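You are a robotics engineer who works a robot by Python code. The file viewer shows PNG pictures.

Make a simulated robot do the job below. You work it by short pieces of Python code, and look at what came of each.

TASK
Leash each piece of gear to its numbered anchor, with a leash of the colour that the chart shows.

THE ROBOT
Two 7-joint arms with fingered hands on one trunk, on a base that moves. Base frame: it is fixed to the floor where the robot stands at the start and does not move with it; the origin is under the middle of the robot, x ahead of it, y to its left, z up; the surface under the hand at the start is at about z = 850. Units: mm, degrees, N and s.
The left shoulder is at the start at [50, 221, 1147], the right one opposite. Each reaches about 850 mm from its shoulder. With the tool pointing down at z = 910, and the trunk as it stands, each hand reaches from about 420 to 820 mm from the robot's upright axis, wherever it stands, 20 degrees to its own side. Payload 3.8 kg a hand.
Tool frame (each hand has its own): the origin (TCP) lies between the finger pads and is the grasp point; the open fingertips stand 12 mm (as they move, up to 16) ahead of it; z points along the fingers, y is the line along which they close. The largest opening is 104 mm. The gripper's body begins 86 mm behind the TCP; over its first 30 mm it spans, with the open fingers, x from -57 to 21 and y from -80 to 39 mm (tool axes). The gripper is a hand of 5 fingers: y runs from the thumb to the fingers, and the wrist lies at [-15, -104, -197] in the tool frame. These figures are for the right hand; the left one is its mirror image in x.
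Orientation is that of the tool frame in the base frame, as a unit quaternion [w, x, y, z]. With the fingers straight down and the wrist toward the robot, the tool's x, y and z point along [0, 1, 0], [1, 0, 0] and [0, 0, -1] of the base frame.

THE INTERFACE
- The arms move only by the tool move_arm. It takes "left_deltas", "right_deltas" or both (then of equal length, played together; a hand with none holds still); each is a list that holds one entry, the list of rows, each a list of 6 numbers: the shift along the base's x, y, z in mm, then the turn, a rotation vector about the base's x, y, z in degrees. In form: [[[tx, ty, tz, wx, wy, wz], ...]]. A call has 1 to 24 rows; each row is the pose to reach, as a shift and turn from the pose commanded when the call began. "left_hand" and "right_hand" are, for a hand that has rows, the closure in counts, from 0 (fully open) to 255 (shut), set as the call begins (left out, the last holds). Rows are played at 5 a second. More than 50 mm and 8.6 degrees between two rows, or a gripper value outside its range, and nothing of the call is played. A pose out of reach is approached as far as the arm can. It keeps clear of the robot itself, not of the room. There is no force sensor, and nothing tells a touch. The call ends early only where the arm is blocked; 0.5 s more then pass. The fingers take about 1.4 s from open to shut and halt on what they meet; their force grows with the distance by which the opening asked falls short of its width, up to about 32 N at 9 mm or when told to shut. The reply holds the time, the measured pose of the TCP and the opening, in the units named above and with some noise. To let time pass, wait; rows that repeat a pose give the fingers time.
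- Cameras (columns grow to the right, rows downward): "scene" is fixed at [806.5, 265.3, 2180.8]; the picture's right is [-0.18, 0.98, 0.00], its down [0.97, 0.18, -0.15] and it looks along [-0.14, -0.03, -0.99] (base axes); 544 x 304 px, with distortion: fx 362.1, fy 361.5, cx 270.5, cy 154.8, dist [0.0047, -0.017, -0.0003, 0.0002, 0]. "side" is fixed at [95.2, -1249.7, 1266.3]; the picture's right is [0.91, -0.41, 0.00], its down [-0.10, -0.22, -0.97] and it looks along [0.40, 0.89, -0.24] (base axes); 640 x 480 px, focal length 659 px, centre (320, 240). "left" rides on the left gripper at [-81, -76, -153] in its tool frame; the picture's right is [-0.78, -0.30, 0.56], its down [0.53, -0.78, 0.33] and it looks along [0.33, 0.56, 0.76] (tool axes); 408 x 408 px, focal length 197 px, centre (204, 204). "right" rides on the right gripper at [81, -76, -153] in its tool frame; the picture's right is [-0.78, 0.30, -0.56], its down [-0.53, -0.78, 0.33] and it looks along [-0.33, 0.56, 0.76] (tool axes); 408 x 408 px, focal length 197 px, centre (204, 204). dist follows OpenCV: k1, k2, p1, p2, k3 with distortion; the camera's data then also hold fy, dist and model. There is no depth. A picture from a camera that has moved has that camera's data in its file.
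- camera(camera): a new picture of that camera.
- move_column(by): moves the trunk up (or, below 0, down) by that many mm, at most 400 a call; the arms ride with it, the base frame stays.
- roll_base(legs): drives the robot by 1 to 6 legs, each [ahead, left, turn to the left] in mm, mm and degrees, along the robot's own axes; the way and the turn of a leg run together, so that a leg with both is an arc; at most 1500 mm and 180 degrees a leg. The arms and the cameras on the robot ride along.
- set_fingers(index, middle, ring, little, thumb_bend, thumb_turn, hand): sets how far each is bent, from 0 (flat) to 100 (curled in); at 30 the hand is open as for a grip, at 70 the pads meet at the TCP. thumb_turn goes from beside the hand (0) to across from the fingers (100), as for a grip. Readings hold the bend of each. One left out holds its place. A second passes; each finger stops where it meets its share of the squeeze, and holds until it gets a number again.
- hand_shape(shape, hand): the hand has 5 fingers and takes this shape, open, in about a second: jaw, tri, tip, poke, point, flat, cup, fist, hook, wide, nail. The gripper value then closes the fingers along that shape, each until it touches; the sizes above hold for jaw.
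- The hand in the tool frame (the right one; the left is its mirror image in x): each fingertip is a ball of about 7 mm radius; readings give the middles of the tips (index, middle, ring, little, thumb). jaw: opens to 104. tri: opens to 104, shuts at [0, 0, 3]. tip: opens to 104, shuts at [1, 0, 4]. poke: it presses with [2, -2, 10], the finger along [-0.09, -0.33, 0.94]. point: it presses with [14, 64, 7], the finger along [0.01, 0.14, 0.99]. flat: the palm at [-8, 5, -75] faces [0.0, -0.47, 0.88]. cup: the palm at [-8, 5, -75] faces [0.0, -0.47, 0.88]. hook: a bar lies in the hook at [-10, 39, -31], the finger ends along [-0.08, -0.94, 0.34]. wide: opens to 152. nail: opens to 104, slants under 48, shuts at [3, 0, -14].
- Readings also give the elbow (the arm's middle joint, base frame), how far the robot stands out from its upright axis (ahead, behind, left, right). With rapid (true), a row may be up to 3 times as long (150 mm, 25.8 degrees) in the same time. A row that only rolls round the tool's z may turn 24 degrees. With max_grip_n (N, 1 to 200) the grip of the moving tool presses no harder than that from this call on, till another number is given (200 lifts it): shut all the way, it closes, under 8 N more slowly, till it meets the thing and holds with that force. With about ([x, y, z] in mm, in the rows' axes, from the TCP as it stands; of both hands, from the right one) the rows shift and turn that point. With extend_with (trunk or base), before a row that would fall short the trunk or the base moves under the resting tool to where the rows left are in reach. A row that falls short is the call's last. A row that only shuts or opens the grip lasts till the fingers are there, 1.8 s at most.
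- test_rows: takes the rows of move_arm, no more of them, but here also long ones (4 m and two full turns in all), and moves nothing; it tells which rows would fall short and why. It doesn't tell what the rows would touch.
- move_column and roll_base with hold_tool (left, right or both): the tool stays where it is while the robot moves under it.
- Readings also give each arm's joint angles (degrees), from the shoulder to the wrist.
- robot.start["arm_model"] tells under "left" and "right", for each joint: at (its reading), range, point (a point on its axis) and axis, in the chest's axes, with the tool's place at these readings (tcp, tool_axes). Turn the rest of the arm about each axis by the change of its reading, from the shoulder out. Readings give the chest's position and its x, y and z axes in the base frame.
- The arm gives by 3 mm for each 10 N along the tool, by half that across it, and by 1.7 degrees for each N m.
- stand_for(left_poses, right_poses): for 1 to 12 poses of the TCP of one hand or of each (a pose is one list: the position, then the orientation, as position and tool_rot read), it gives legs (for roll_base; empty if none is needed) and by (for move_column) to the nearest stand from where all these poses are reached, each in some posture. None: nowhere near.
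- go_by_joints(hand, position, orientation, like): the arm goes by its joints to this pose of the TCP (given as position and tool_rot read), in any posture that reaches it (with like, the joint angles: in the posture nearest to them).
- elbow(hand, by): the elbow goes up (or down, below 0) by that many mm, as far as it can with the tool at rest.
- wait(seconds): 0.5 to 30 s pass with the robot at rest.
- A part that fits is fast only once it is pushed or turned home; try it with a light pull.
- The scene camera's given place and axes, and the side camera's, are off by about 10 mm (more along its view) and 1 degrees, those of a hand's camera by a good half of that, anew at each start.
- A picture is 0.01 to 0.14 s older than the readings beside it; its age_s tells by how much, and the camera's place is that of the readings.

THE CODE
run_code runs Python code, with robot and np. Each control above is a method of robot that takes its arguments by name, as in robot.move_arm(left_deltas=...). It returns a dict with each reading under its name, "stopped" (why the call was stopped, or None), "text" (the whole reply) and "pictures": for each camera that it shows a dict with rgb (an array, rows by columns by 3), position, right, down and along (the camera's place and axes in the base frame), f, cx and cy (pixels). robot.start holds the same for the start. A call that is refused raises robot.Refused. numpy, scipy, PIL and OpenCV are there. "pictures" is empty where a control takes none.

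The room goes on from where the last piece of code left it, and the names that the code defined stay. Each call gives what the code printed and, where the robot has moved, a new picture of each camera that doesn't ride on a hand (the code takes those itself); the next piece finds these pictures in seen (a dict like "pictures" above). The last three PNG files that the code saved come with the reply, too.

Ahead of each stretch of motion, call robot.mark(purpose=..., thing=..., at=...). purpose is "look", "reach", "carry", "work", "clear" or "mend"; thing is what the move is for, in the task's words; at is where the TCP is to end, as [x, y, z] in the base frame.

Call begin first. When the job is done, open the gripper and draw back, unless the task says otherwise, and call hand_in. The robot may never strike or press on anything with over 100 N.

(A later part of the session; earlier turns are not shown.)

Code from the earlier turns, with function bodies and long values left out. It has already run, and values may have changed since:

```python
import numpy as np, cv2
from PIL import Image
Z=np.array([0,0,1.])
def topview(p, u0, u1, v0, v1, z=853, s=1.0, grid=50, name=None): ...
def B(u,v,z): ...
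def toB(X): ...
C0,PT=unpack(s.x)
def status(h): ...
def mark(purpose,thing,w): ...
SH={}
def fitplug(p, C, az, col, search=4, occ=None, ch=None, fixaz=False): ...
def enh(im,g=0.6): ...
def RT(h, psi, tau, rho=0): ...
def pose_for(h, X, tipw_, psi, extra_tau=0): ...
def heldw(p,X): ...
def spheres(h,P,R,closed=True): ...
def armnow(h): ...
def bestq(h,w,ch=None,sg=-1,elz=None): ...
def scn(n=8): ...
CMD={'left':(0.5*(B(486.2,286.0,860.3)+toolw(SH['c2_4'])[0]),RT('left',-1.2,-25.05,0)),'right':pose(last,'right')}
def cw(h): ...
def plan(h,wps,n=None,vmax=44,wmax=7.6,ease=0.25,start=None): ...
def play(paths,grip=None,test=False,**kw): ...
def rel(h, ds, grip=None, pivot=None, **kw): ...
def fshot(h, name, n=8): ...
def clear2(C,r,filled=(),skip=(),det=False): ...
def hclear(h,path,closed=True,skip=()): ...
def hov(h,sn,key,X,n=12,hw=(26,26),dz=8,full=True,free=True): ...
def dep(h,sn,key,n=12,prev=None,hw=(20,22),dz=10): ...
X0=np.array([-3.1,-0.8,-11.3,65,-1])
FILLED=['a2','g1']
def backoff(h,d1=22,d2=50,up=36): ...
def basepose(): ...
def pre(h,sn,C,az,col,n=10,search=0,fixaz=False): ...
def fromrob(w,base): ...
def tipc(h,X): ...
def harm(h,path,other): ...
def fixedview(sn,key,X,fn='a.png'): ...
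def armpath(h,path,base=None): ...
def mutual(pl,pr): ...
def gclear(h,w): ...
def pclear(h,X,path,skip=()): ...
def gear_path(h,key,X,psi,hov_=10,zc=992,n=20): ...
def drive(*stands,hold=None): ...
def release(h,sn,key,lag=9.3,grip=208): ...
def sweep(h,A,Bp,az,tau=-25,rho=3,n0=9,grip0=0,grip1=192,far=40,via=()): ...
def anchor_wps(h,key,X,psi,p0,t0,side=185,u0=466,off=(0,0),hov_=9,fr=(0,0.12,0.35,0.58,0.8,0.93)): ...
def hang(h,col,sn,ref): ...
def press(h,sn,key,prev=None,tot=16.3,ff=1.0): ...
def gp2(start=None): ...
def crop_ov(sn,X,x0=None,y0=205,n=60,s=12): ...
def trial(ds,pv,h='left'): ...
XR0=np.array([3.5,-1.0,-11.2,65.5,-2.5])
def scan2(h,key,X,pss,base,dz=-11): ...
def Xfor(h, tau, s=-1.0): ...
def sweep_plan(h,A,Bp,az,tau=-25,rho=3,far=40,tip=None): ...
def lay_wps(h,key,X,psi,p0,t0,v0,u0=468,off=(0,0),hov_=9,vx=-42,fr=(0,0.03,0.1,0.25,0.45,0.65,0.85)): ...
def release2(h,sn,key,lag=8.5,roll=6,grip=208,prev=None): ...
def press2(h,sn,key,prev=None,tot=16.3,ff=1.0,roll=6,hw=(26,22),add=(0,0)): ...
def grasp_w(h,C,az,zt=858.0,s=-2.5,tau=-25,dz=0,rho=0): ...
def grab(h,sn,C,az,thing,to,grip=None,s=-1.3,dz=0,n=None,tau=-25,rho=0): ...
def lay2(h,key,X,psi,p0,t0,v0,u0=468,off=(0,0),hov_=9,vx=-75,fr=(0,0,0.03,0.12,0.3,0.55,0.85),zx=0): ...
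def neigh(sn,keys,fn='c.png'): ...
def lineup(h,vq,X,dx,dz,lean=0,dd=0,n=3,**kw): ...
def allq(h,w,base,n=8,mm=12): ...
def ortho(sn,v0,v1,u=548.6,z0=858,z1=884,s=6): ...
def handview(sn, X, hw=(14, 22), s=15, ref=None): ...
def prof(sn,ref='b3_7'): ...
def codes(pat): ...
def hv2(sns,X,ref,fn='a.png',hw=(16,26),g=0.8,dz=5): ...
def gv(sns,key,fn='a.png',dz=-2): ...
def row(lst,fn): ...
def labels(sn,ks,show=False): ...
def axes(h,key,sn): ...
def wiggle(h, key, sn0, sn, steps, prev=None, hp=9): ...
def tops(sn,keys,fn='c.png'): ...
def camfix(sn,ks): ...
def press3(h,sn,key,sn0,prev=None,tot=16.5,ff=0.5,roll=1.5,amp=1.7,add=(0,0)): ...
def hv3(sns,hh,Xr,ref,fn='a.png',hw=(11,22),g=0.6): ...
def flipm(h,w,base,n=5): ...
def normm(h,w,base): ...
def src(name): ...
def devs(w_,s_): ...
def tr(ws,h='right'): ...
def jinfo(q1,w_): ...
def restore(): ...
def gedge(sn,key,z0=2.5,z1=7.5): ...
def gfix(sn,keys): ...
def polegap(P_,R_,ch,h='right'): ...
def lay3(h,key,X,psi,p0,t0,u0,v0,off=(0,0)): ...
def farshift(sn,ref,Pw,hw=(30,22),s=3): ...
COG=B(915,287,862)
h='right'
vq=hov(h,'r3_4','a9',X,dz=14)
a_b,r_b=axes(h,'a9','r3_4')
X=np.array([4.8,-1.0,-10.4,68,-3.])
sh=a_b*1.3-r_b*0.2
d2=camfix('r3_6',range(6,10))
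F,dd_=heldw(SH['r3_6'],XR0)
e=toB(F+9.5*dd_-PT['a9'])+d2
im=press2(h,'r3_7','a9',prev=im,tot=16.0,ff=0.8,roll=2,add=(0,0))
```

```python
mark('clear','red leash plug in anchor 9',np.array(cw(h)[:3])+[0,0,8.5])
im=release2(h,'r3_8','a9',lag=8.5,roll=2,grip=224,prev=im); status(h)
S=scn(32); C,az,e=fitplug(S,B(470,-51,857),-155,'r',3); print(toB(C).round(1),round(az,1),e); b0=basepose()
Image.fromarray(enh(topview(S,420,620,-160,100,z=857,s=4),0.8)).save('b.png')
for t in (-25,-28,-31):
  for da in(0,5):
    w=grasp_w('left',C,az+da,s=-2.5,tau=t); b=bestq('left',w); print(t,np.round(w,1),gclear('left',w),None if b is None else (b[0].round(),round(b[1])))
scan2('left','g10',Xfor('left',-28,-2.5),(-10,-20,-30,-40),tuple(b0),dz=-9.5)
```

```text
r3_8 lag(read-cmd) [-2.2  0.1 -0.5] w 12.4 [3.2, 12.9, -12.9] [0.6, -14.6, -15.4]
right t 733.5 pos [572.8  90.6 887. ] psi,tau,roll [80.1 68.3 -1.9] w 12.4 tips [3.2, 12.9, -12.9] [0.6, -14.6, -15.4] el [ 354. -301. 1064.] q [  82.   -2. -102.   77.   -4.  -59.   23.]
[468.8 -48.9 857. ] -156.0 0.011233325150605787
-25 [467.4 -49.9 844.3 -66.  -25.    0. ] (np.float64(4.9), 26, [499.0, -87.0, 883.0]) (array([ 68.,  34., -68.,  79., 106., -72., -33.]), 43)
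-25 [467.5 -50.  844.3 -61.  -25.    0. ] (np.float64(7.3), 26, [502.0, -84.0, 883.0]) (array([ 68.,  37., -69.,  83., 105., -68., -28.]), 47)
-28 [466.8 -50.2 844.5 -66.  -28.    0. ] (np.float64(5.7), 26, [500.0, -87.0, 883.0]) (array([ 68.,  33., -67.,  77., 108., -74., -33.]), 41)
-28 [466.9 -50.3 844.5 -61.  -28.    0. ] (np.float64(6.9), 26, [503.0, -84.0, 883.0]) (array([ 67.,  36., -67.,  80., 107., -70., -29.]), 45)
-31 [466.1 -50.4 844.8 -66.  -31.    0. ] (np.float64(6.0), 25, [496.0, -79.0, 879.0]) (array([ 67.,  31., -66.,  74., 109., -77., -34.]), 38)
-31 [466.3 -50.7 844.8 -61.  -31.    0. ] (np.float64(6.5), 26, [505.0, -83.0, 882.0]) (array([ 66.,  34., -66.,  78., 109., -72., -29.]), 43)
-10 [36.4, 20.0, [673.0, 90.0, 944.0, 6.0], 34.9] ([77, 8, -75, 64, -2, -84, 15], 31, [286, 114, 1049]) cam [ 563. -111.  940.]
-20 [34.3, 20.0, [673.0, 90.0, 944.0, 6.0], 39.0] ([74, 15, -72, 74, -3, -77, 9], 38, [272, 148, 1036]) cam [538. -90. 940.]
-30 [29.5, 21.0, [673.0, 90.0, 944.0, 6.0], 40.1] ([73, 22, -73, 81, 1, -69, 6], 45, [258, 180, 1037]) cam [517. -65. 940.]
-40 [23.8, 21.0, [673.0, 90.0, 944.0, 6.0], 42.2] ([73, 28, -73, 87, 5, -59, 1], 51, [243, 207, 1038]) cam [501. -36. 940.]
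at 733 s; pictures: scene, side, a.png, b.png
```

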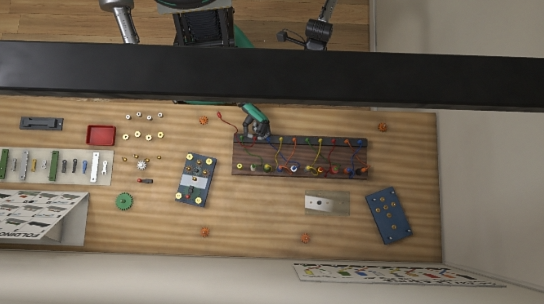

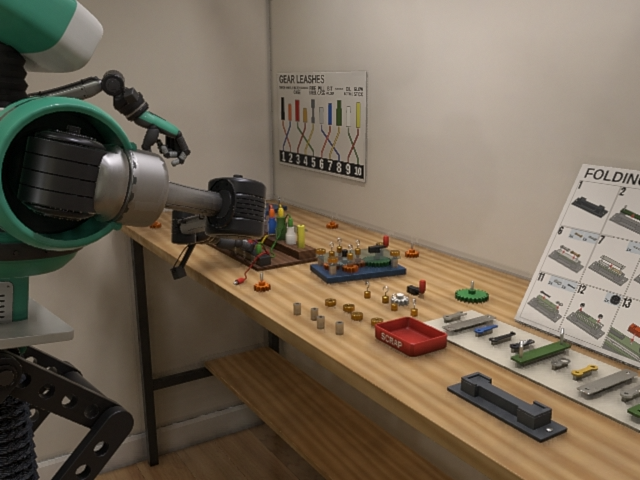

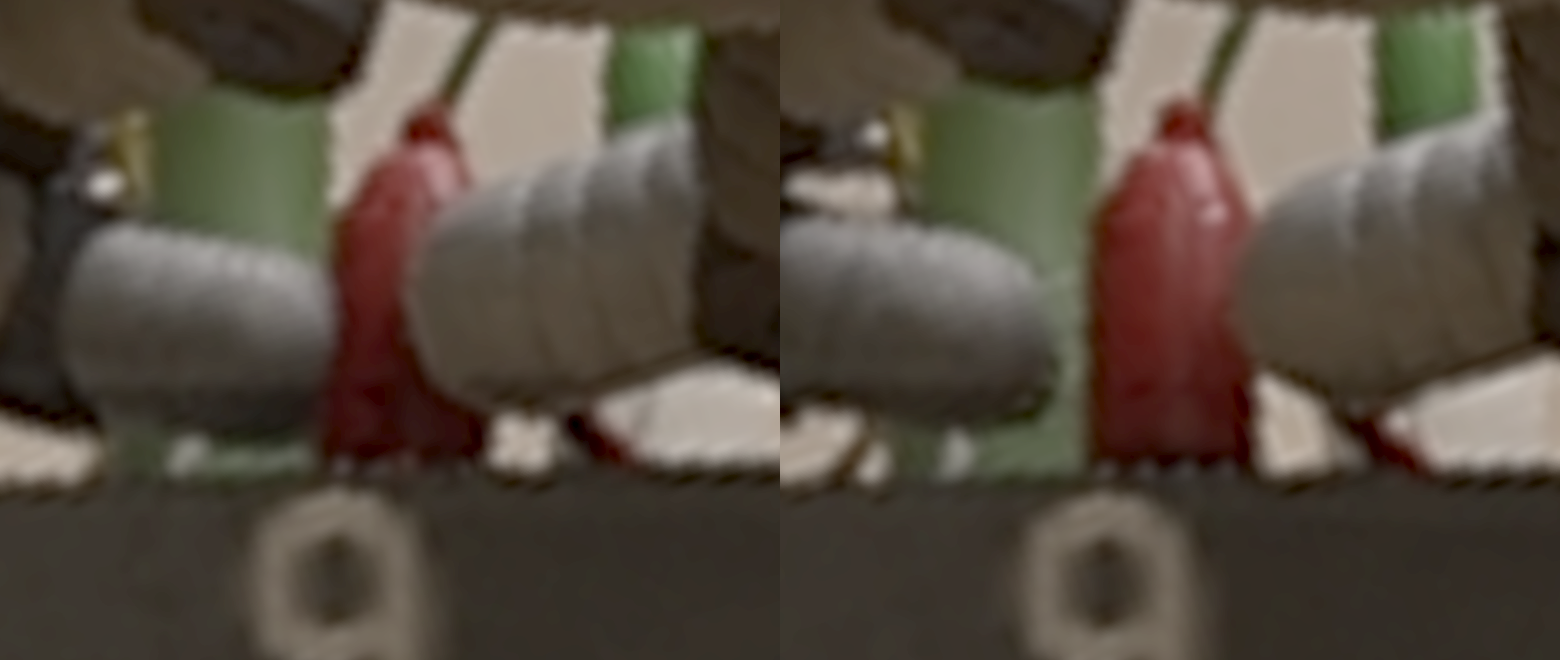

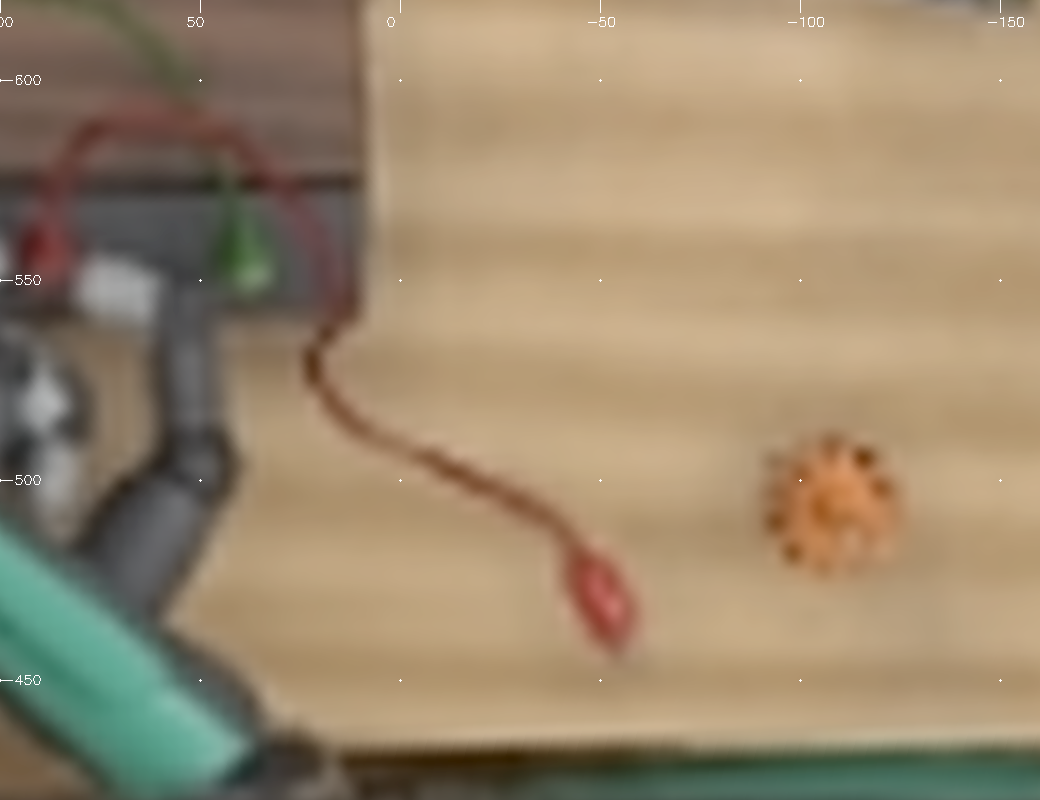

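```python
for _ in range(2): fshot('left','tmp',2); fshot('right','tmp',2)
wpk=fromrob((500,-250,1070,36,8,0),b0); print(np.round(wpk))
bo=backoff('right',d1=22,d2=50,up=36); print(np.round(bo))
pr=plan('right',bo+[(522,-30,1005,64,45,0),(535,-190,1050,55,24,0),wpk],ease=0.2,n=20)
az=-155; wp=grasp_w('left',C,az,s=-2,tau=-27,dz=16)
plL=plan('left',[(445,110,1030,-30,-10,0),(wp[0]-8,wp[1]+28,wp[2]+62,wp[3]+5,-23,0),wp],n=16,ease=0.25); plL=[CMD['left']]*8+plL
print(len(pr),len(plL)); assert play({'left':plL,'right':pr},test=True)
mm=mutual(plL,pr); print(mm); print(hclear('right',pr)); print(hclear('left',plL))
assert min(mm)>60 and min(hclear('left',plL))>5
mark('reach','red leash, second plug',wp)
play({'left':plL,'right':pr},grip={'left':202}); status('left'); status('right')
h='left'
for _ in range(3): fshot(h,'r4_0',3)
C,az=pre(h,'r4_0',C,az,'r')
```

```text
tmp read-cmd [ 0.  -0.5  1. ]
tmp read-cmd [-2.2  0.1 -0.5]
tmp read-cmd [ 0.  -0.3  0.7]
tmp read-cmd [-1.6  0.1 -0.3]
[ 532. -336. 1070.   45.    8.    0.]
[[554.  94. 900.  80.  68.  -2.]
 [528.  98. 942.  80.  64.   0.]]
20 24
24 rows: every row is in reach
[158, 152, 136, 114, 111, 129, 151, 165, 187, 210, 227, 234, 236, 240, 248, 260, 272, 278, 275, 269, 270, 272, 275, 275]
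[ -2.   4.  20.  43.  60.  75.  83.  95. 115. 133. 141. 146. 151. 156. 162. 172. 176. 179. 179. 180.]
[185. 185. 185. 185. 185. 185. 185. 185. 184. 184. 181. 175. 166. 158. 148. 136. 117.  95.  72.  59.  40.  21.  11.  10.]
left t 738.6 pos [466.6 -50.6 860. ] psi,tau,roll [-65.2 -26.8   0. ] w 22.4 tips [-3.2, 18.0, -14.1] [-3.3, -19.3, -15.3] el [ 236.  248. 1106.] q [ 89.  37. -97.  80. 130. -60. -38.]
right t 738.6 pos [ 533.5 -336.4 1068.5] psi,tau,roll [44.8  8.3  0.1] w 13.3 tips [3.1, 14.0, -13.1] [2.1, -16.0, -15.1] el [ 250. -622. 1131.] q [ 79.  70. -48. 116.  83. -79.   5.]
r4_0 read-cmd [-0.9 -0.2 -0.2]
r4_0 read-cmd [-0.7 -0.1 -0.1]
r4_0 read-cmd [-0.5 -0.1 -0.1]
r4_0 read-cmd [-0.3 -0.1 -0.1]
plug [469.8 -50.2 857. ] -155.0 rms 0.065 tips [476.6 -65.3 874.3] [461.3 -31.3 875.4]
at 739 s; pictures: scene, side, a.png
```

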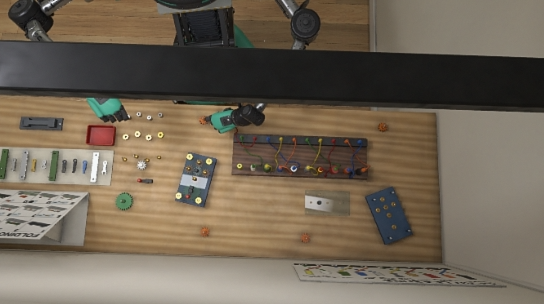

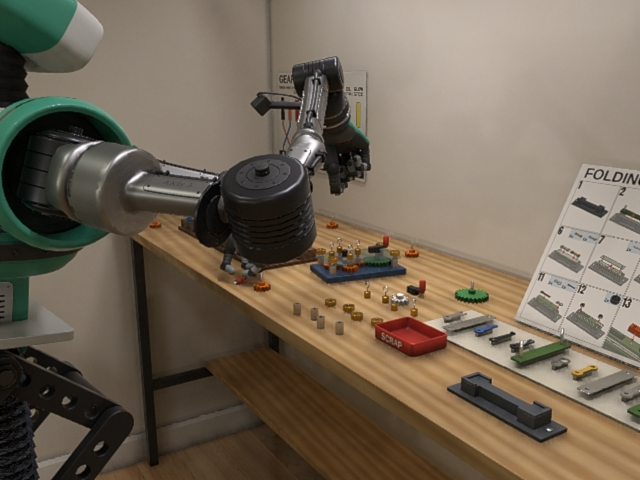

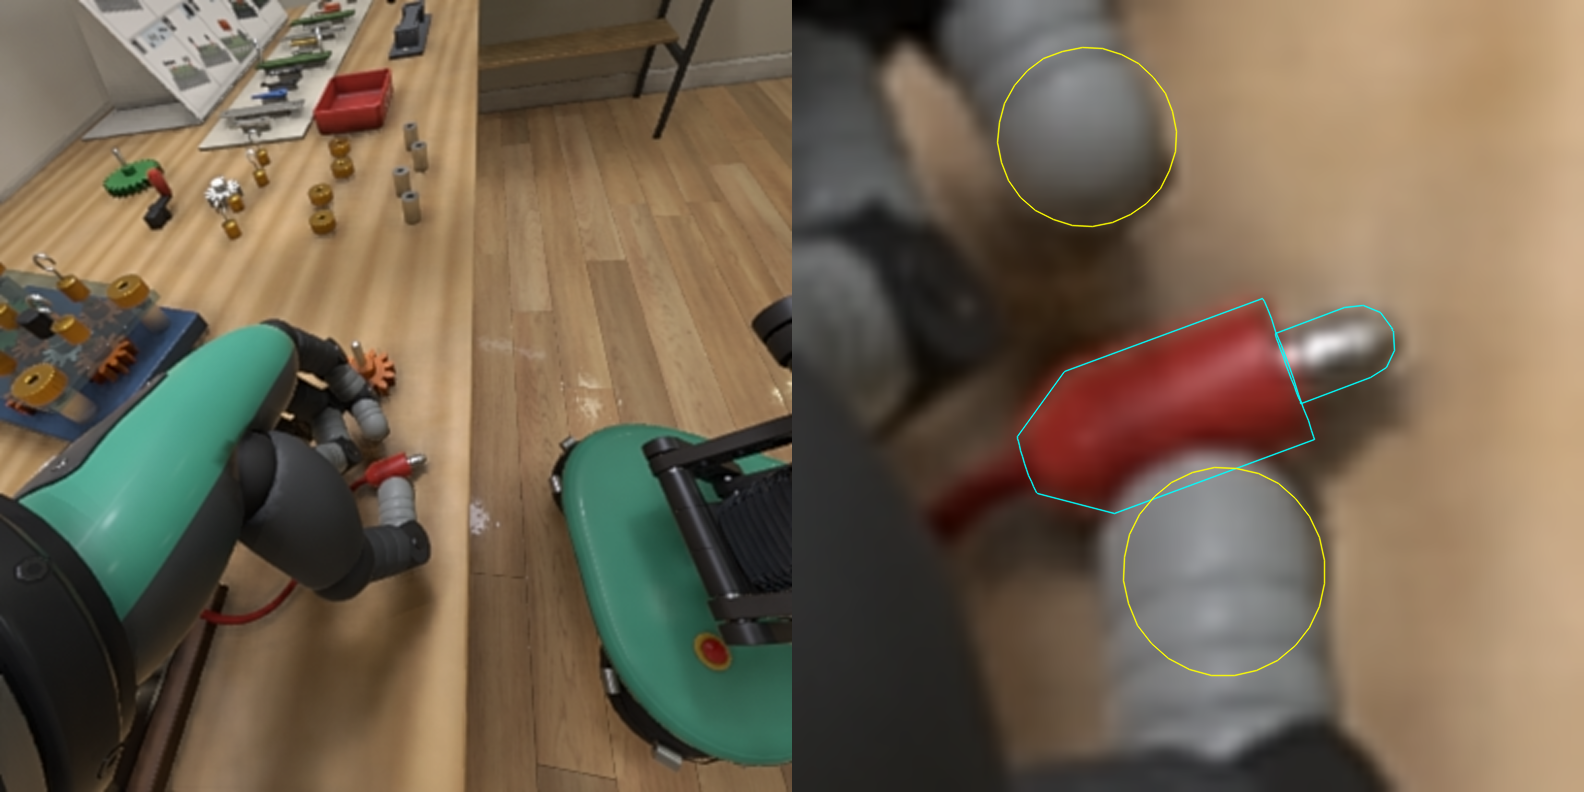

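```python
az=-154; w=grasp_w(h,C,az,s=-2.5,tau=-27); print(clear2(*spheres(h,B(*w[:3]),RT(h,*w[3:])),FILLED,(),True),gclear(h,w)); assert gclear(h,w)[0]>3
Xe=Xfor(h,-27,-2.5); wg=pose_for(h,Xe,PT['g10']+Z*10,-24)
X=grab(h,'r4_1',C,az,'red leash, second plug to the glow stick',wg,s=-2.5,tau=-27,dz=-0.1)
Image.fromarray(hv3(['o2_1','y4_1','g4_1','r4_1'],'left',X0,'o2_2')).save('c.png')
```

```text
(np.float64(25.0), 6, [562.0, 42.0, 917.0, 3.0], np.float64(-2.3)) (np.float64(5.8), 26, [502.0, -87.0, 883.0])
left t 739.5 pos [468.4 -50.8 845.2] psi,tau,roll [-64.1 -26.9   0.1] w 22.4 tips [-3.2, 18.0, -14.1] [-3.3, -19.3, -15.3] el [ 237.  243. 1100.] q [ 87.  36. -97.  79. 129. -59. -38.]
left t 741.0 pos [468.6 -50.7 845.4] psi,tau,roll [-63.9 -26.8   0.1] w 7.1 tips [-3.7, 8.5, -13.8] [-3.1, -12.9, -14.5] el [ 237.  243. 1100.] q [ 87.  36. -97.  79. 129. -59. -38.]
left t 742.3 pos [467.8 -52.  872.9] psi,tau,roll [-63.9 -26.8   0.1] w 5.6 tips [-4.3, 9.6, -13.8] [-3.1, -12.9, -14.5] el [ 235.  249. 1113.] q [ 90.  37. -97.  81. 130. -60. -36.]
r4_1 read-cmd [-0.4 -0.3  0.2]
X [ -4.3  -0.8 -10.6  63.   -1. ]
at 742 s; pictures: scene, side, a.png, b.png, c.png
```

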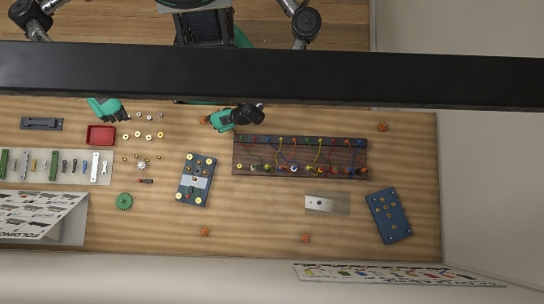

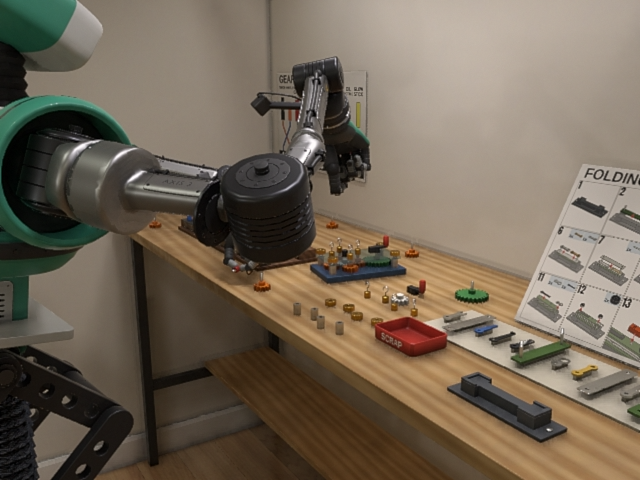

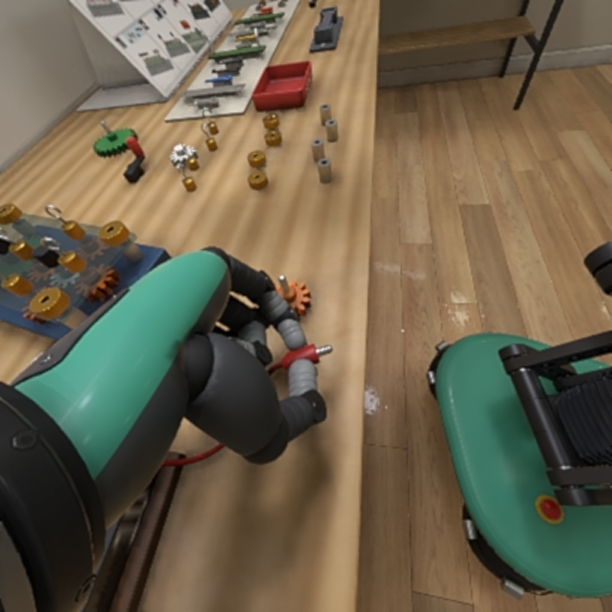

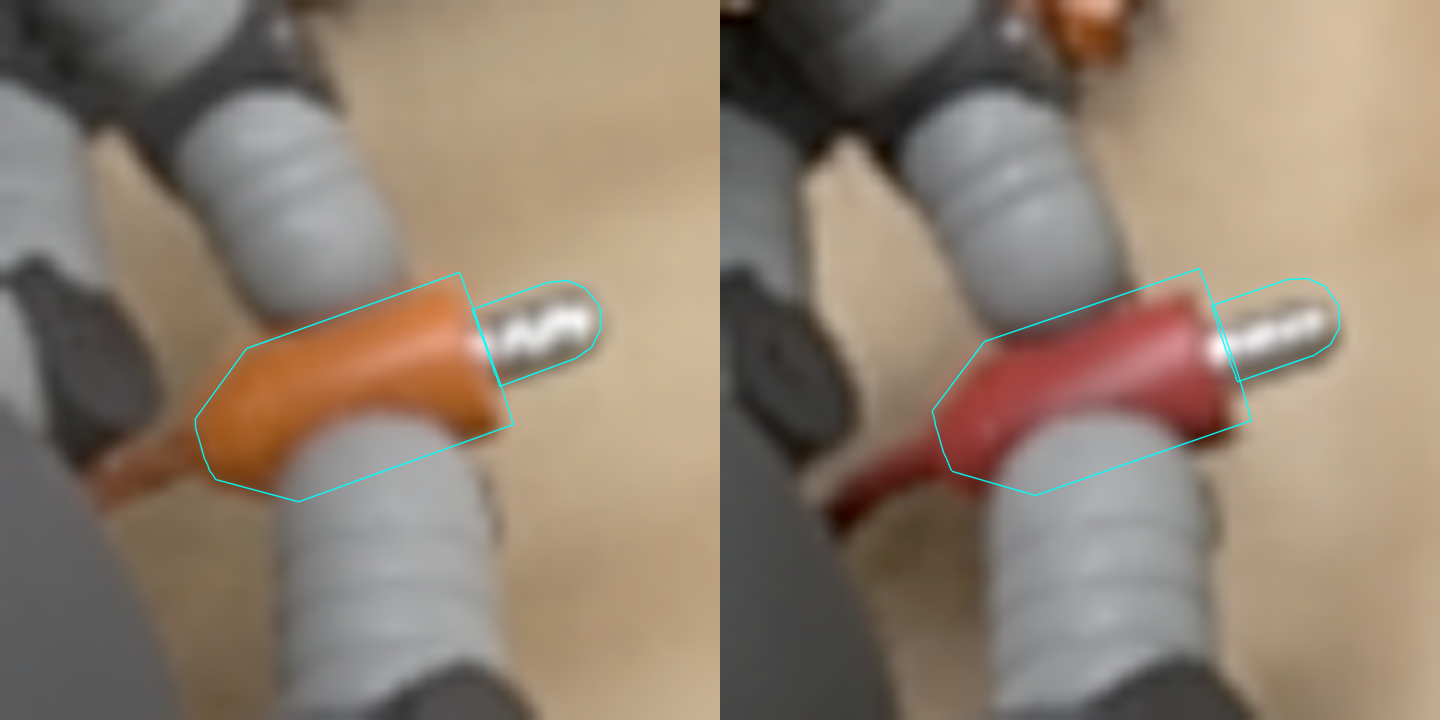

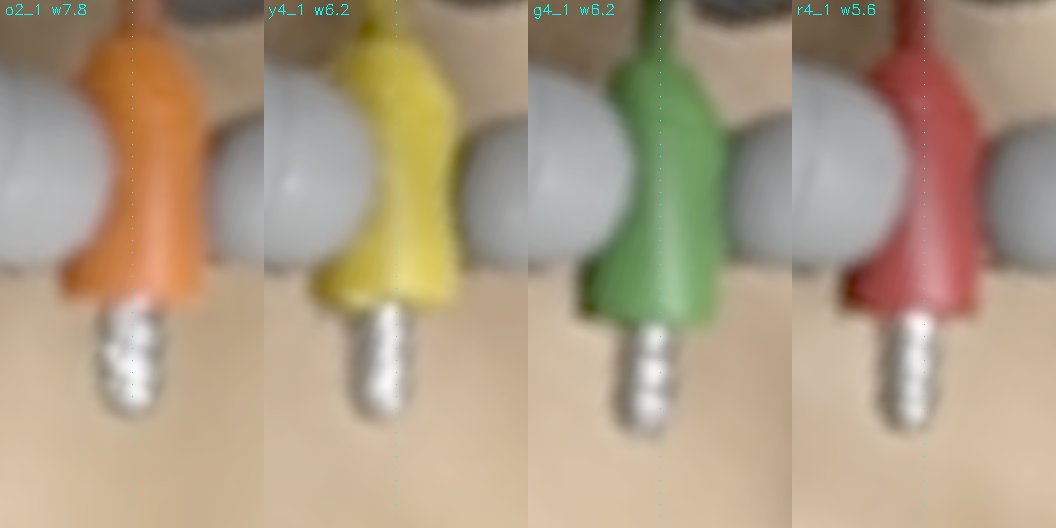

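```python
X=np.array([-4.1,-1.2,-10.7,63,-1.]); wg=pose_for(h,X,PT['g10']+Z*10,-26)
pl=plan(h,[(484,-40,958,-58,-14,0),(552,8,1070,-44,16,0),(638,44,1066,-31,45,0),(wg[0]-4,wg[1]-1,wg[2]+40,-26,wg[4]-2,wg[5]),wg],ease=0.2,n=21); print(len(pl),hclear(h,pl),pclear(h,X,pl)); assert play({h:pl},test=True)
print(min(harm(h,pl,armnow('right'))), max(np.linalg.norm(P_-PT['a9']-Z*24) for P_,R_ in pl)); assert min(hclear(h,pl))>8
mark('carry','red leash, second plug to the glow stick',wg)
play({h:pl},grip={h:255},max_grip_n=8); status(h)
vq=hov(h,'r4_2','g10',X,dz=14); neigh('r4_2',('g5','g6','g7','g8','g9','g10'))
```

```text
21 [ 20.  27.  44.  74.  99. 124. 138. 152. 161. 161. 158. 155. 146. 135. 127. 111.  83.  54.  36.  25.  24.] [31, 41, 60, 81, 105, 131, 145, 153, 158, 156, 150, 147, 143, 129, 118, 99, 73, 44, 21, 11, 9]
21 rows: every row is in reach
192 185.50344537269504
left t 746.9 pos [680.3  51.6 958.5] psi,tau,roll [-25.9  62.7  -1.1] w 5.0 tips [-4.3, 9.6, -13.8] [-3.3, -12.4, -14.5] el [ 289.  152. 1200.] q [ 111.   14. -124.   80.   32.  -65.   39.]
r4_2 read-cmd [ 1.3 -0.3 -1.3]
tip-hole [ 0.39 -0.13  9.64] w 5.0 [-4.3, 9.6, -13.8] [-3.3, -12.4, -14.5]
view az [68, 65, 62, 56, 49, 39]
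at 747 s; pictures: scene, side, a.png, b.png, c.png
```

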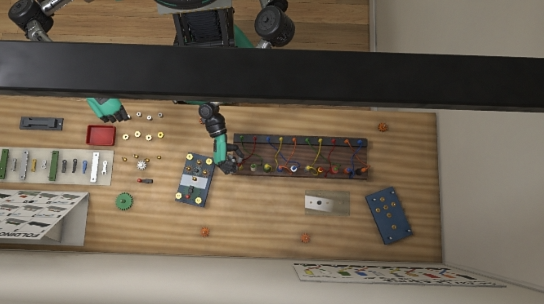

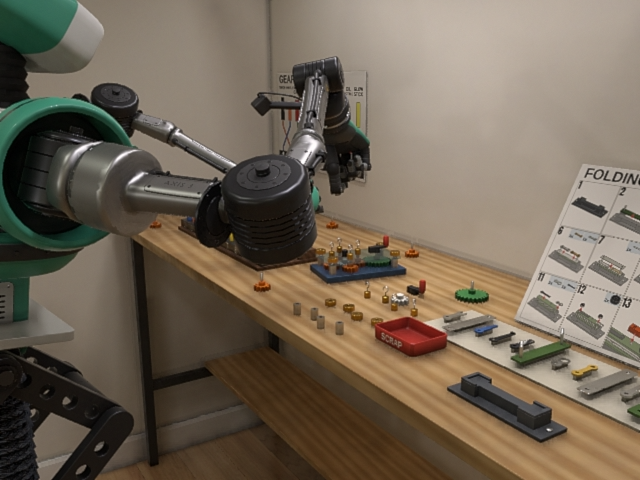

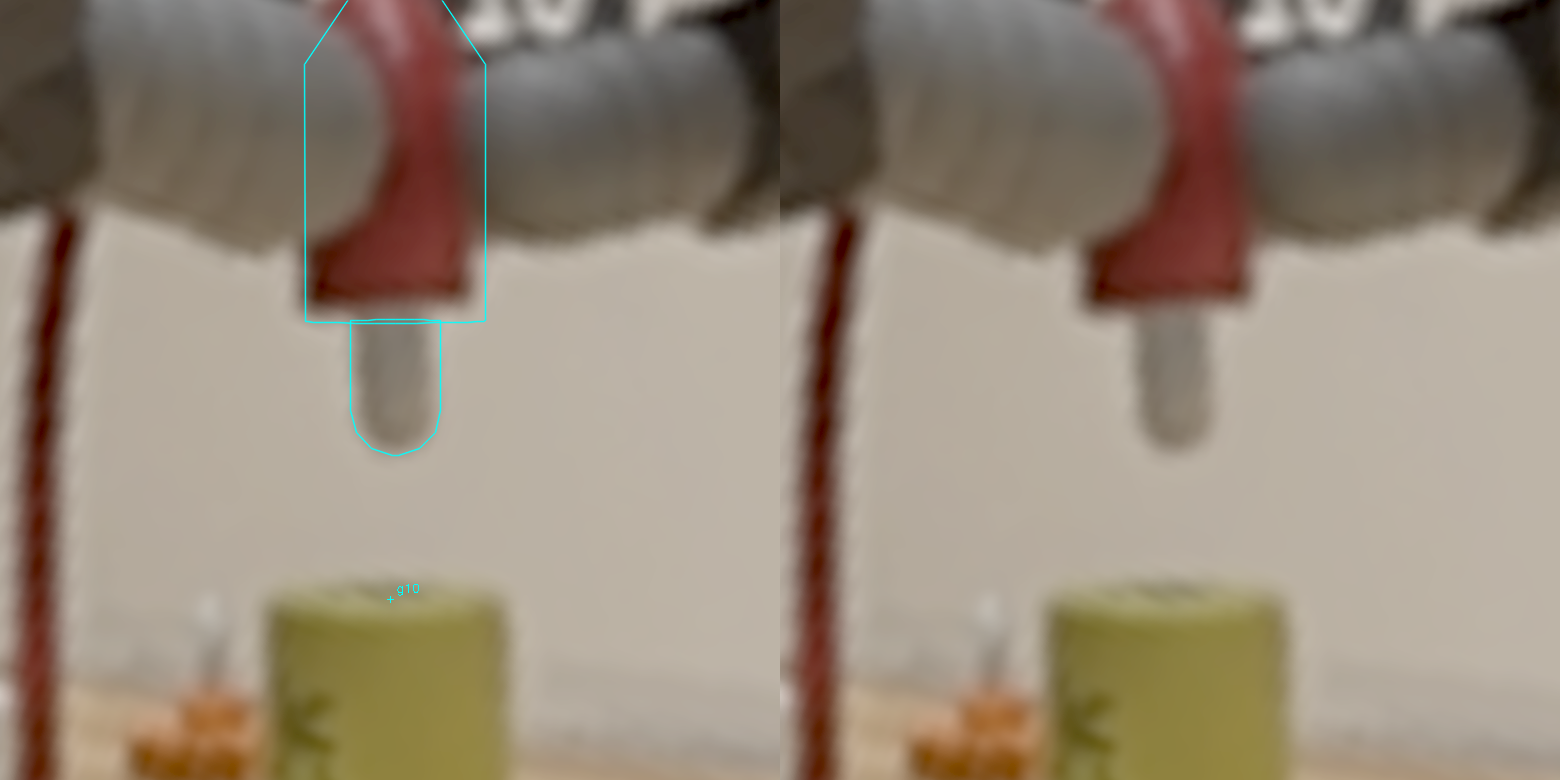

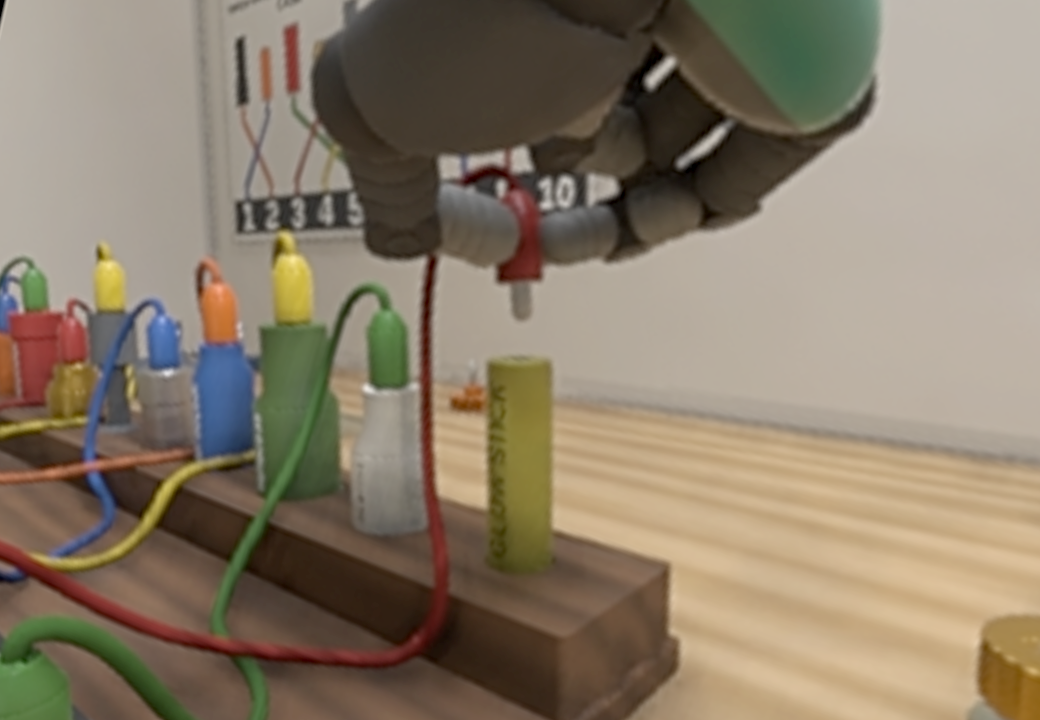

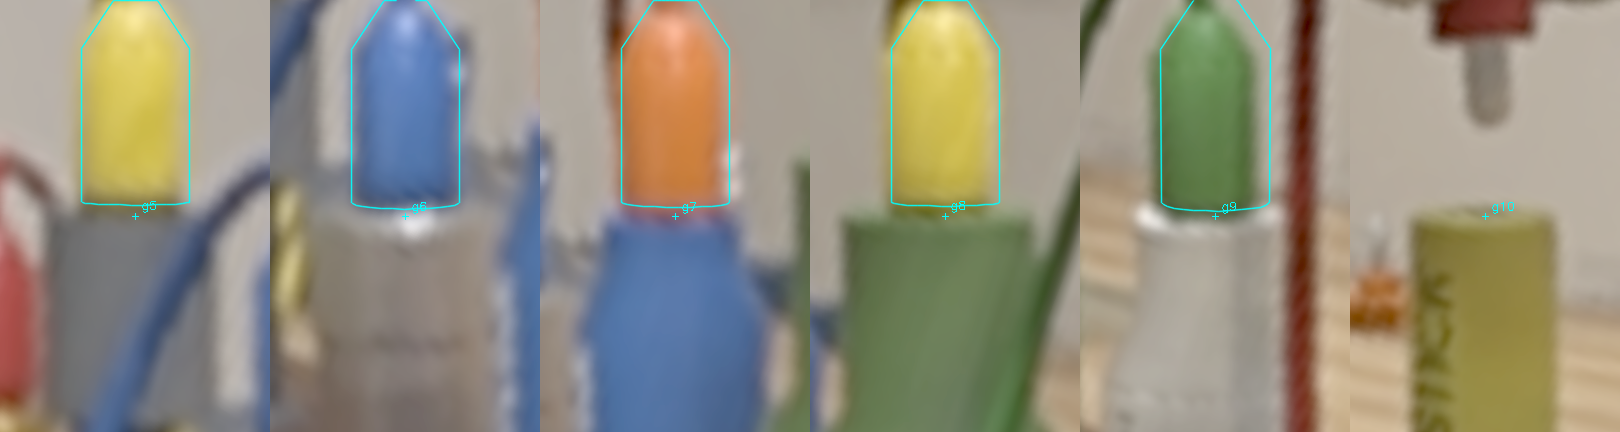

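```python
for sn,key,L in(('g4_2','g9',10.3),('g4_5','g9',10.3),('r4_2','g10',10)):
    a_,r_=axes(h,key,sn); F,dd_=heldw(SH[sn],X0); e=toB(F+L*dd_-PT[key]); c_,rs=gfix(sn,('g4','g5','g6','g7','g8','g9','g10')); print(sn,'X0 depth %.2f fix %.2f z %.1f'%(e@a_,c_@a_,e[2]),c_.round(2),rs,farshift(sn,'g4_2',COG,(24,16)))
print([(k,tuple(map(float,gedge('r4_2',k)))) for k in('g5','g6','g7','g8','g9','g10')])
Image.fromarray(hv3(['o2_2','y4_2','g4_2','r4_1','r4_2'],'left',X0,'o2_2')).save('a.png')
```

```text
g4_2 X0 depth -0.83 fix -0.01 z 9.9 [-0.37  0.36  0.  ] [('g5', 0.39), ('g7', 0.62), ('g10', 0.48)] (np.float32(6.222501e-09), 1.0000000405049054)
g4_5 X0 depth -3.01 fix 1.02 z -1.3 [0.66 0.78 0.  ] [('g4', -0.58), ('g5', -0.36), ('g7', 0.22), ('g9', -0.15), ('g10', 0.39)] (np.float32(0.18922214), 0.9687281782267722)
r4_2 X0 depth -0.30 fix 1.01 z 9.8 [0.91 0.49 0.  ] [('g5', -0.68), ('g6', -0.69), ('g7', -0.53), ('g10', -0.16)] (np.float32(-4.864686), 0.8654560890702103)
[('g5', (-0.68, 9.64, 6.3, 68.0, 380.0)), ('g6', (-0.69, 11.25, 2.6, 65.0, 336.0)), ('g7', (-0.53, 7.75, 2.7, 62.0, 293.0)), ('g8', (-0.03, 11.49, 3.9, 56.0, 251.0)), ('g9', (-0.52, 8.39, 3.5, 49.0, 213.0)), ('g10', (-0.16, 8.22, 7.6, 39.0, 179.0))]
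at 747 s; pictures: a.png
```

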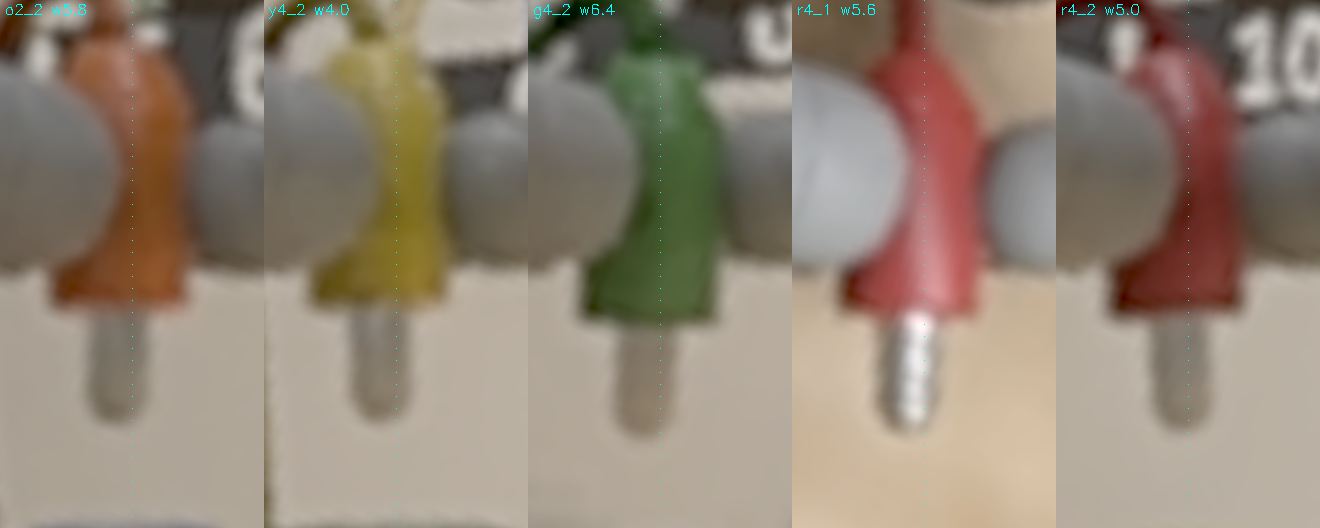

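```python
a_,r_=axes(h,'g10','r4_2'); P,R=CMD[h]; tip=tipc(h,X)
mark('work','red leash, plug into the glow stick',pose_for(h,X,PT['g10']-Z*9,-26))
rel(h,[tuple(r_*-0.5+a_*-0.9+Z*-12.6*f_)+tuple(a_*2.1+r_*1.7) for f_ in(0.3,0.6,0.85,1)],pivot=tip,grip=255,max_grip_n=8)
im=dep(h,'r4_3','g10',n=24,hw=(26,22)); Image.fromarray(hv3(['r4_2','r4_3'],'left',X0,'o2_2',hw=(11,24))).save('c.png'); gv(('r4_2','r4_3'),'g10','b.png')
for sn in('r4_3',):
    F,dd_=heldw(SH[sn],X0); e=toB(F+10*dd_-PT['g10']); c_,rs=gfix(sn,('g4','g5','g6','g7','g8','g9','g10')); print(sn,'X0 depth %.2f fix %.2f z %.1f'%(e@a_,c_@a_,e[2]),c_.round(2),rs)
```

```text
r4_3 lag(read-cmd) [-0.5 -0.4  0.3] w 5.0 [-4.3, 9.6, -13.8] [-1.9, -11.7, -15.1]
r4_3 X0 depth -1.90 fix 0.08 z -2.5 [ 0.24 -0.17  0.  ] [('g5', -0.48), ('g7', -0.02), ('g9', -0.34), ('g10', -0.32)]
at 748 s; pictures: scene, side, a.png, c.png, b.png
```

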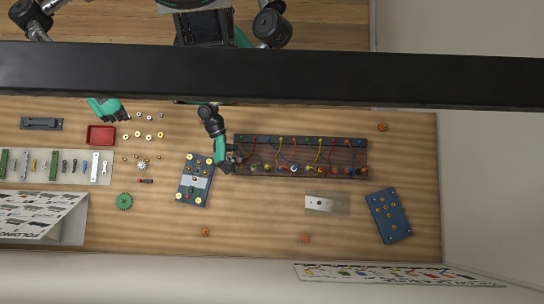

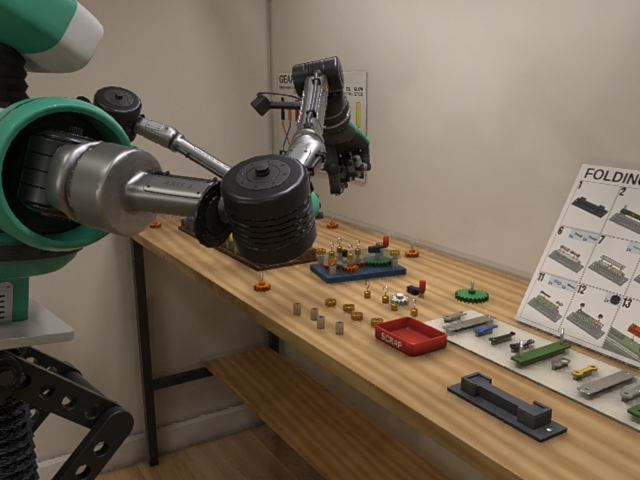

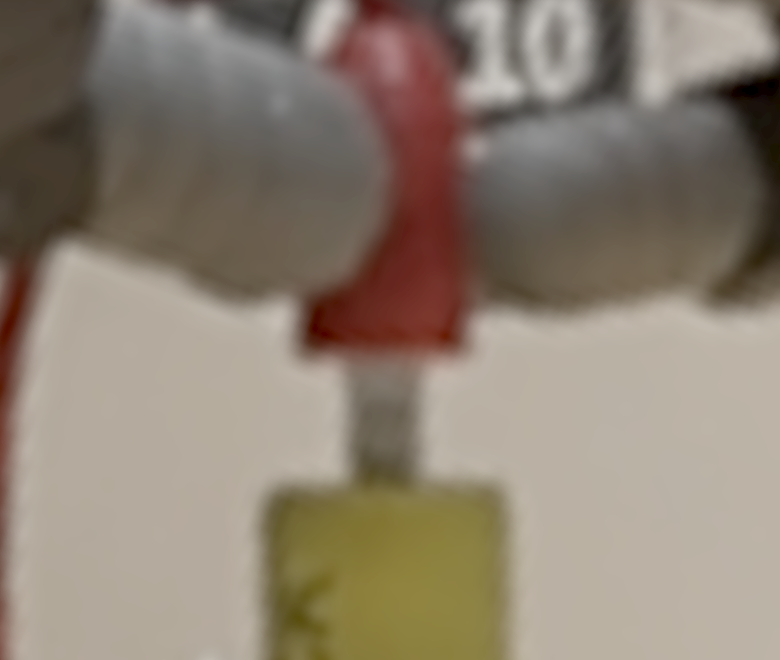

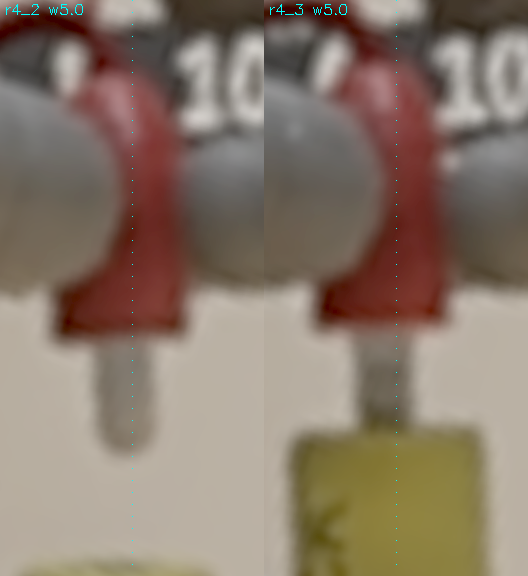

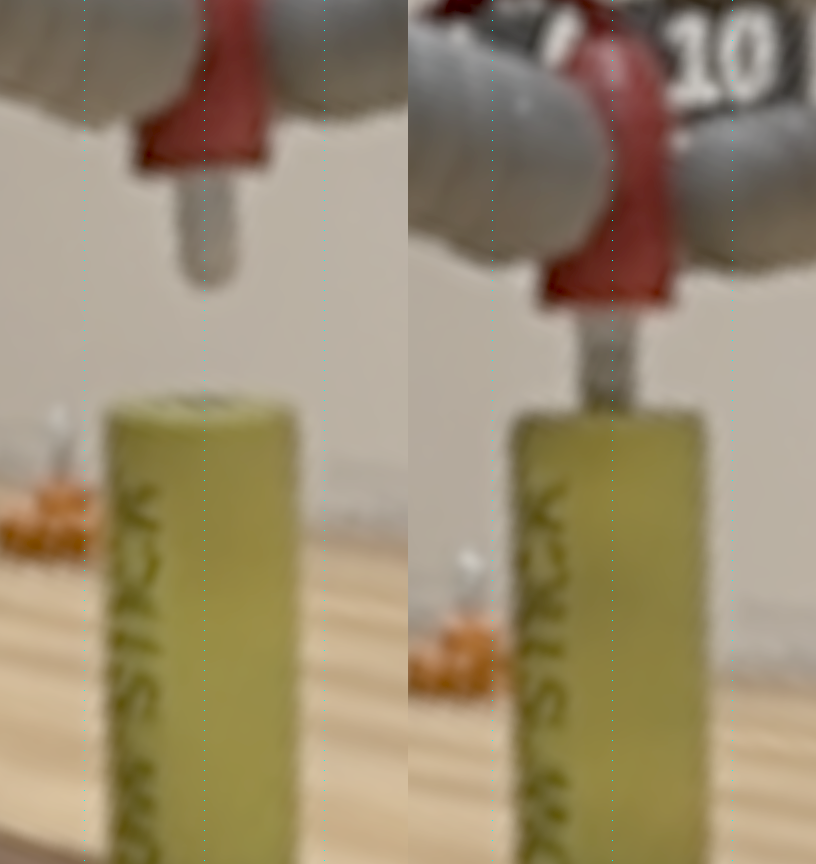

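```python
mark('work','red leash, press plug home in the glow stick',np.array(cw(h)[:3])-[0,0,16])
im=press3(h,'r4_4','g10','r4_3',prev=im,tot=16.2,ff=0.5,roll=0.5,add=(0,0.2)); gv(('r4_2','r4_3','r4_4'),'g10','b.png')
```

```text
r4_4 lag(read-cmd) [-0.1 -0.1  6.9] w 2.1 [-4.3, 9.6, -13.8] [-1.3, -11.2, -14.2]
camera below top 5.3 roll -0.4
at 751 s; pictures: scene, side, a.png, b.png
```

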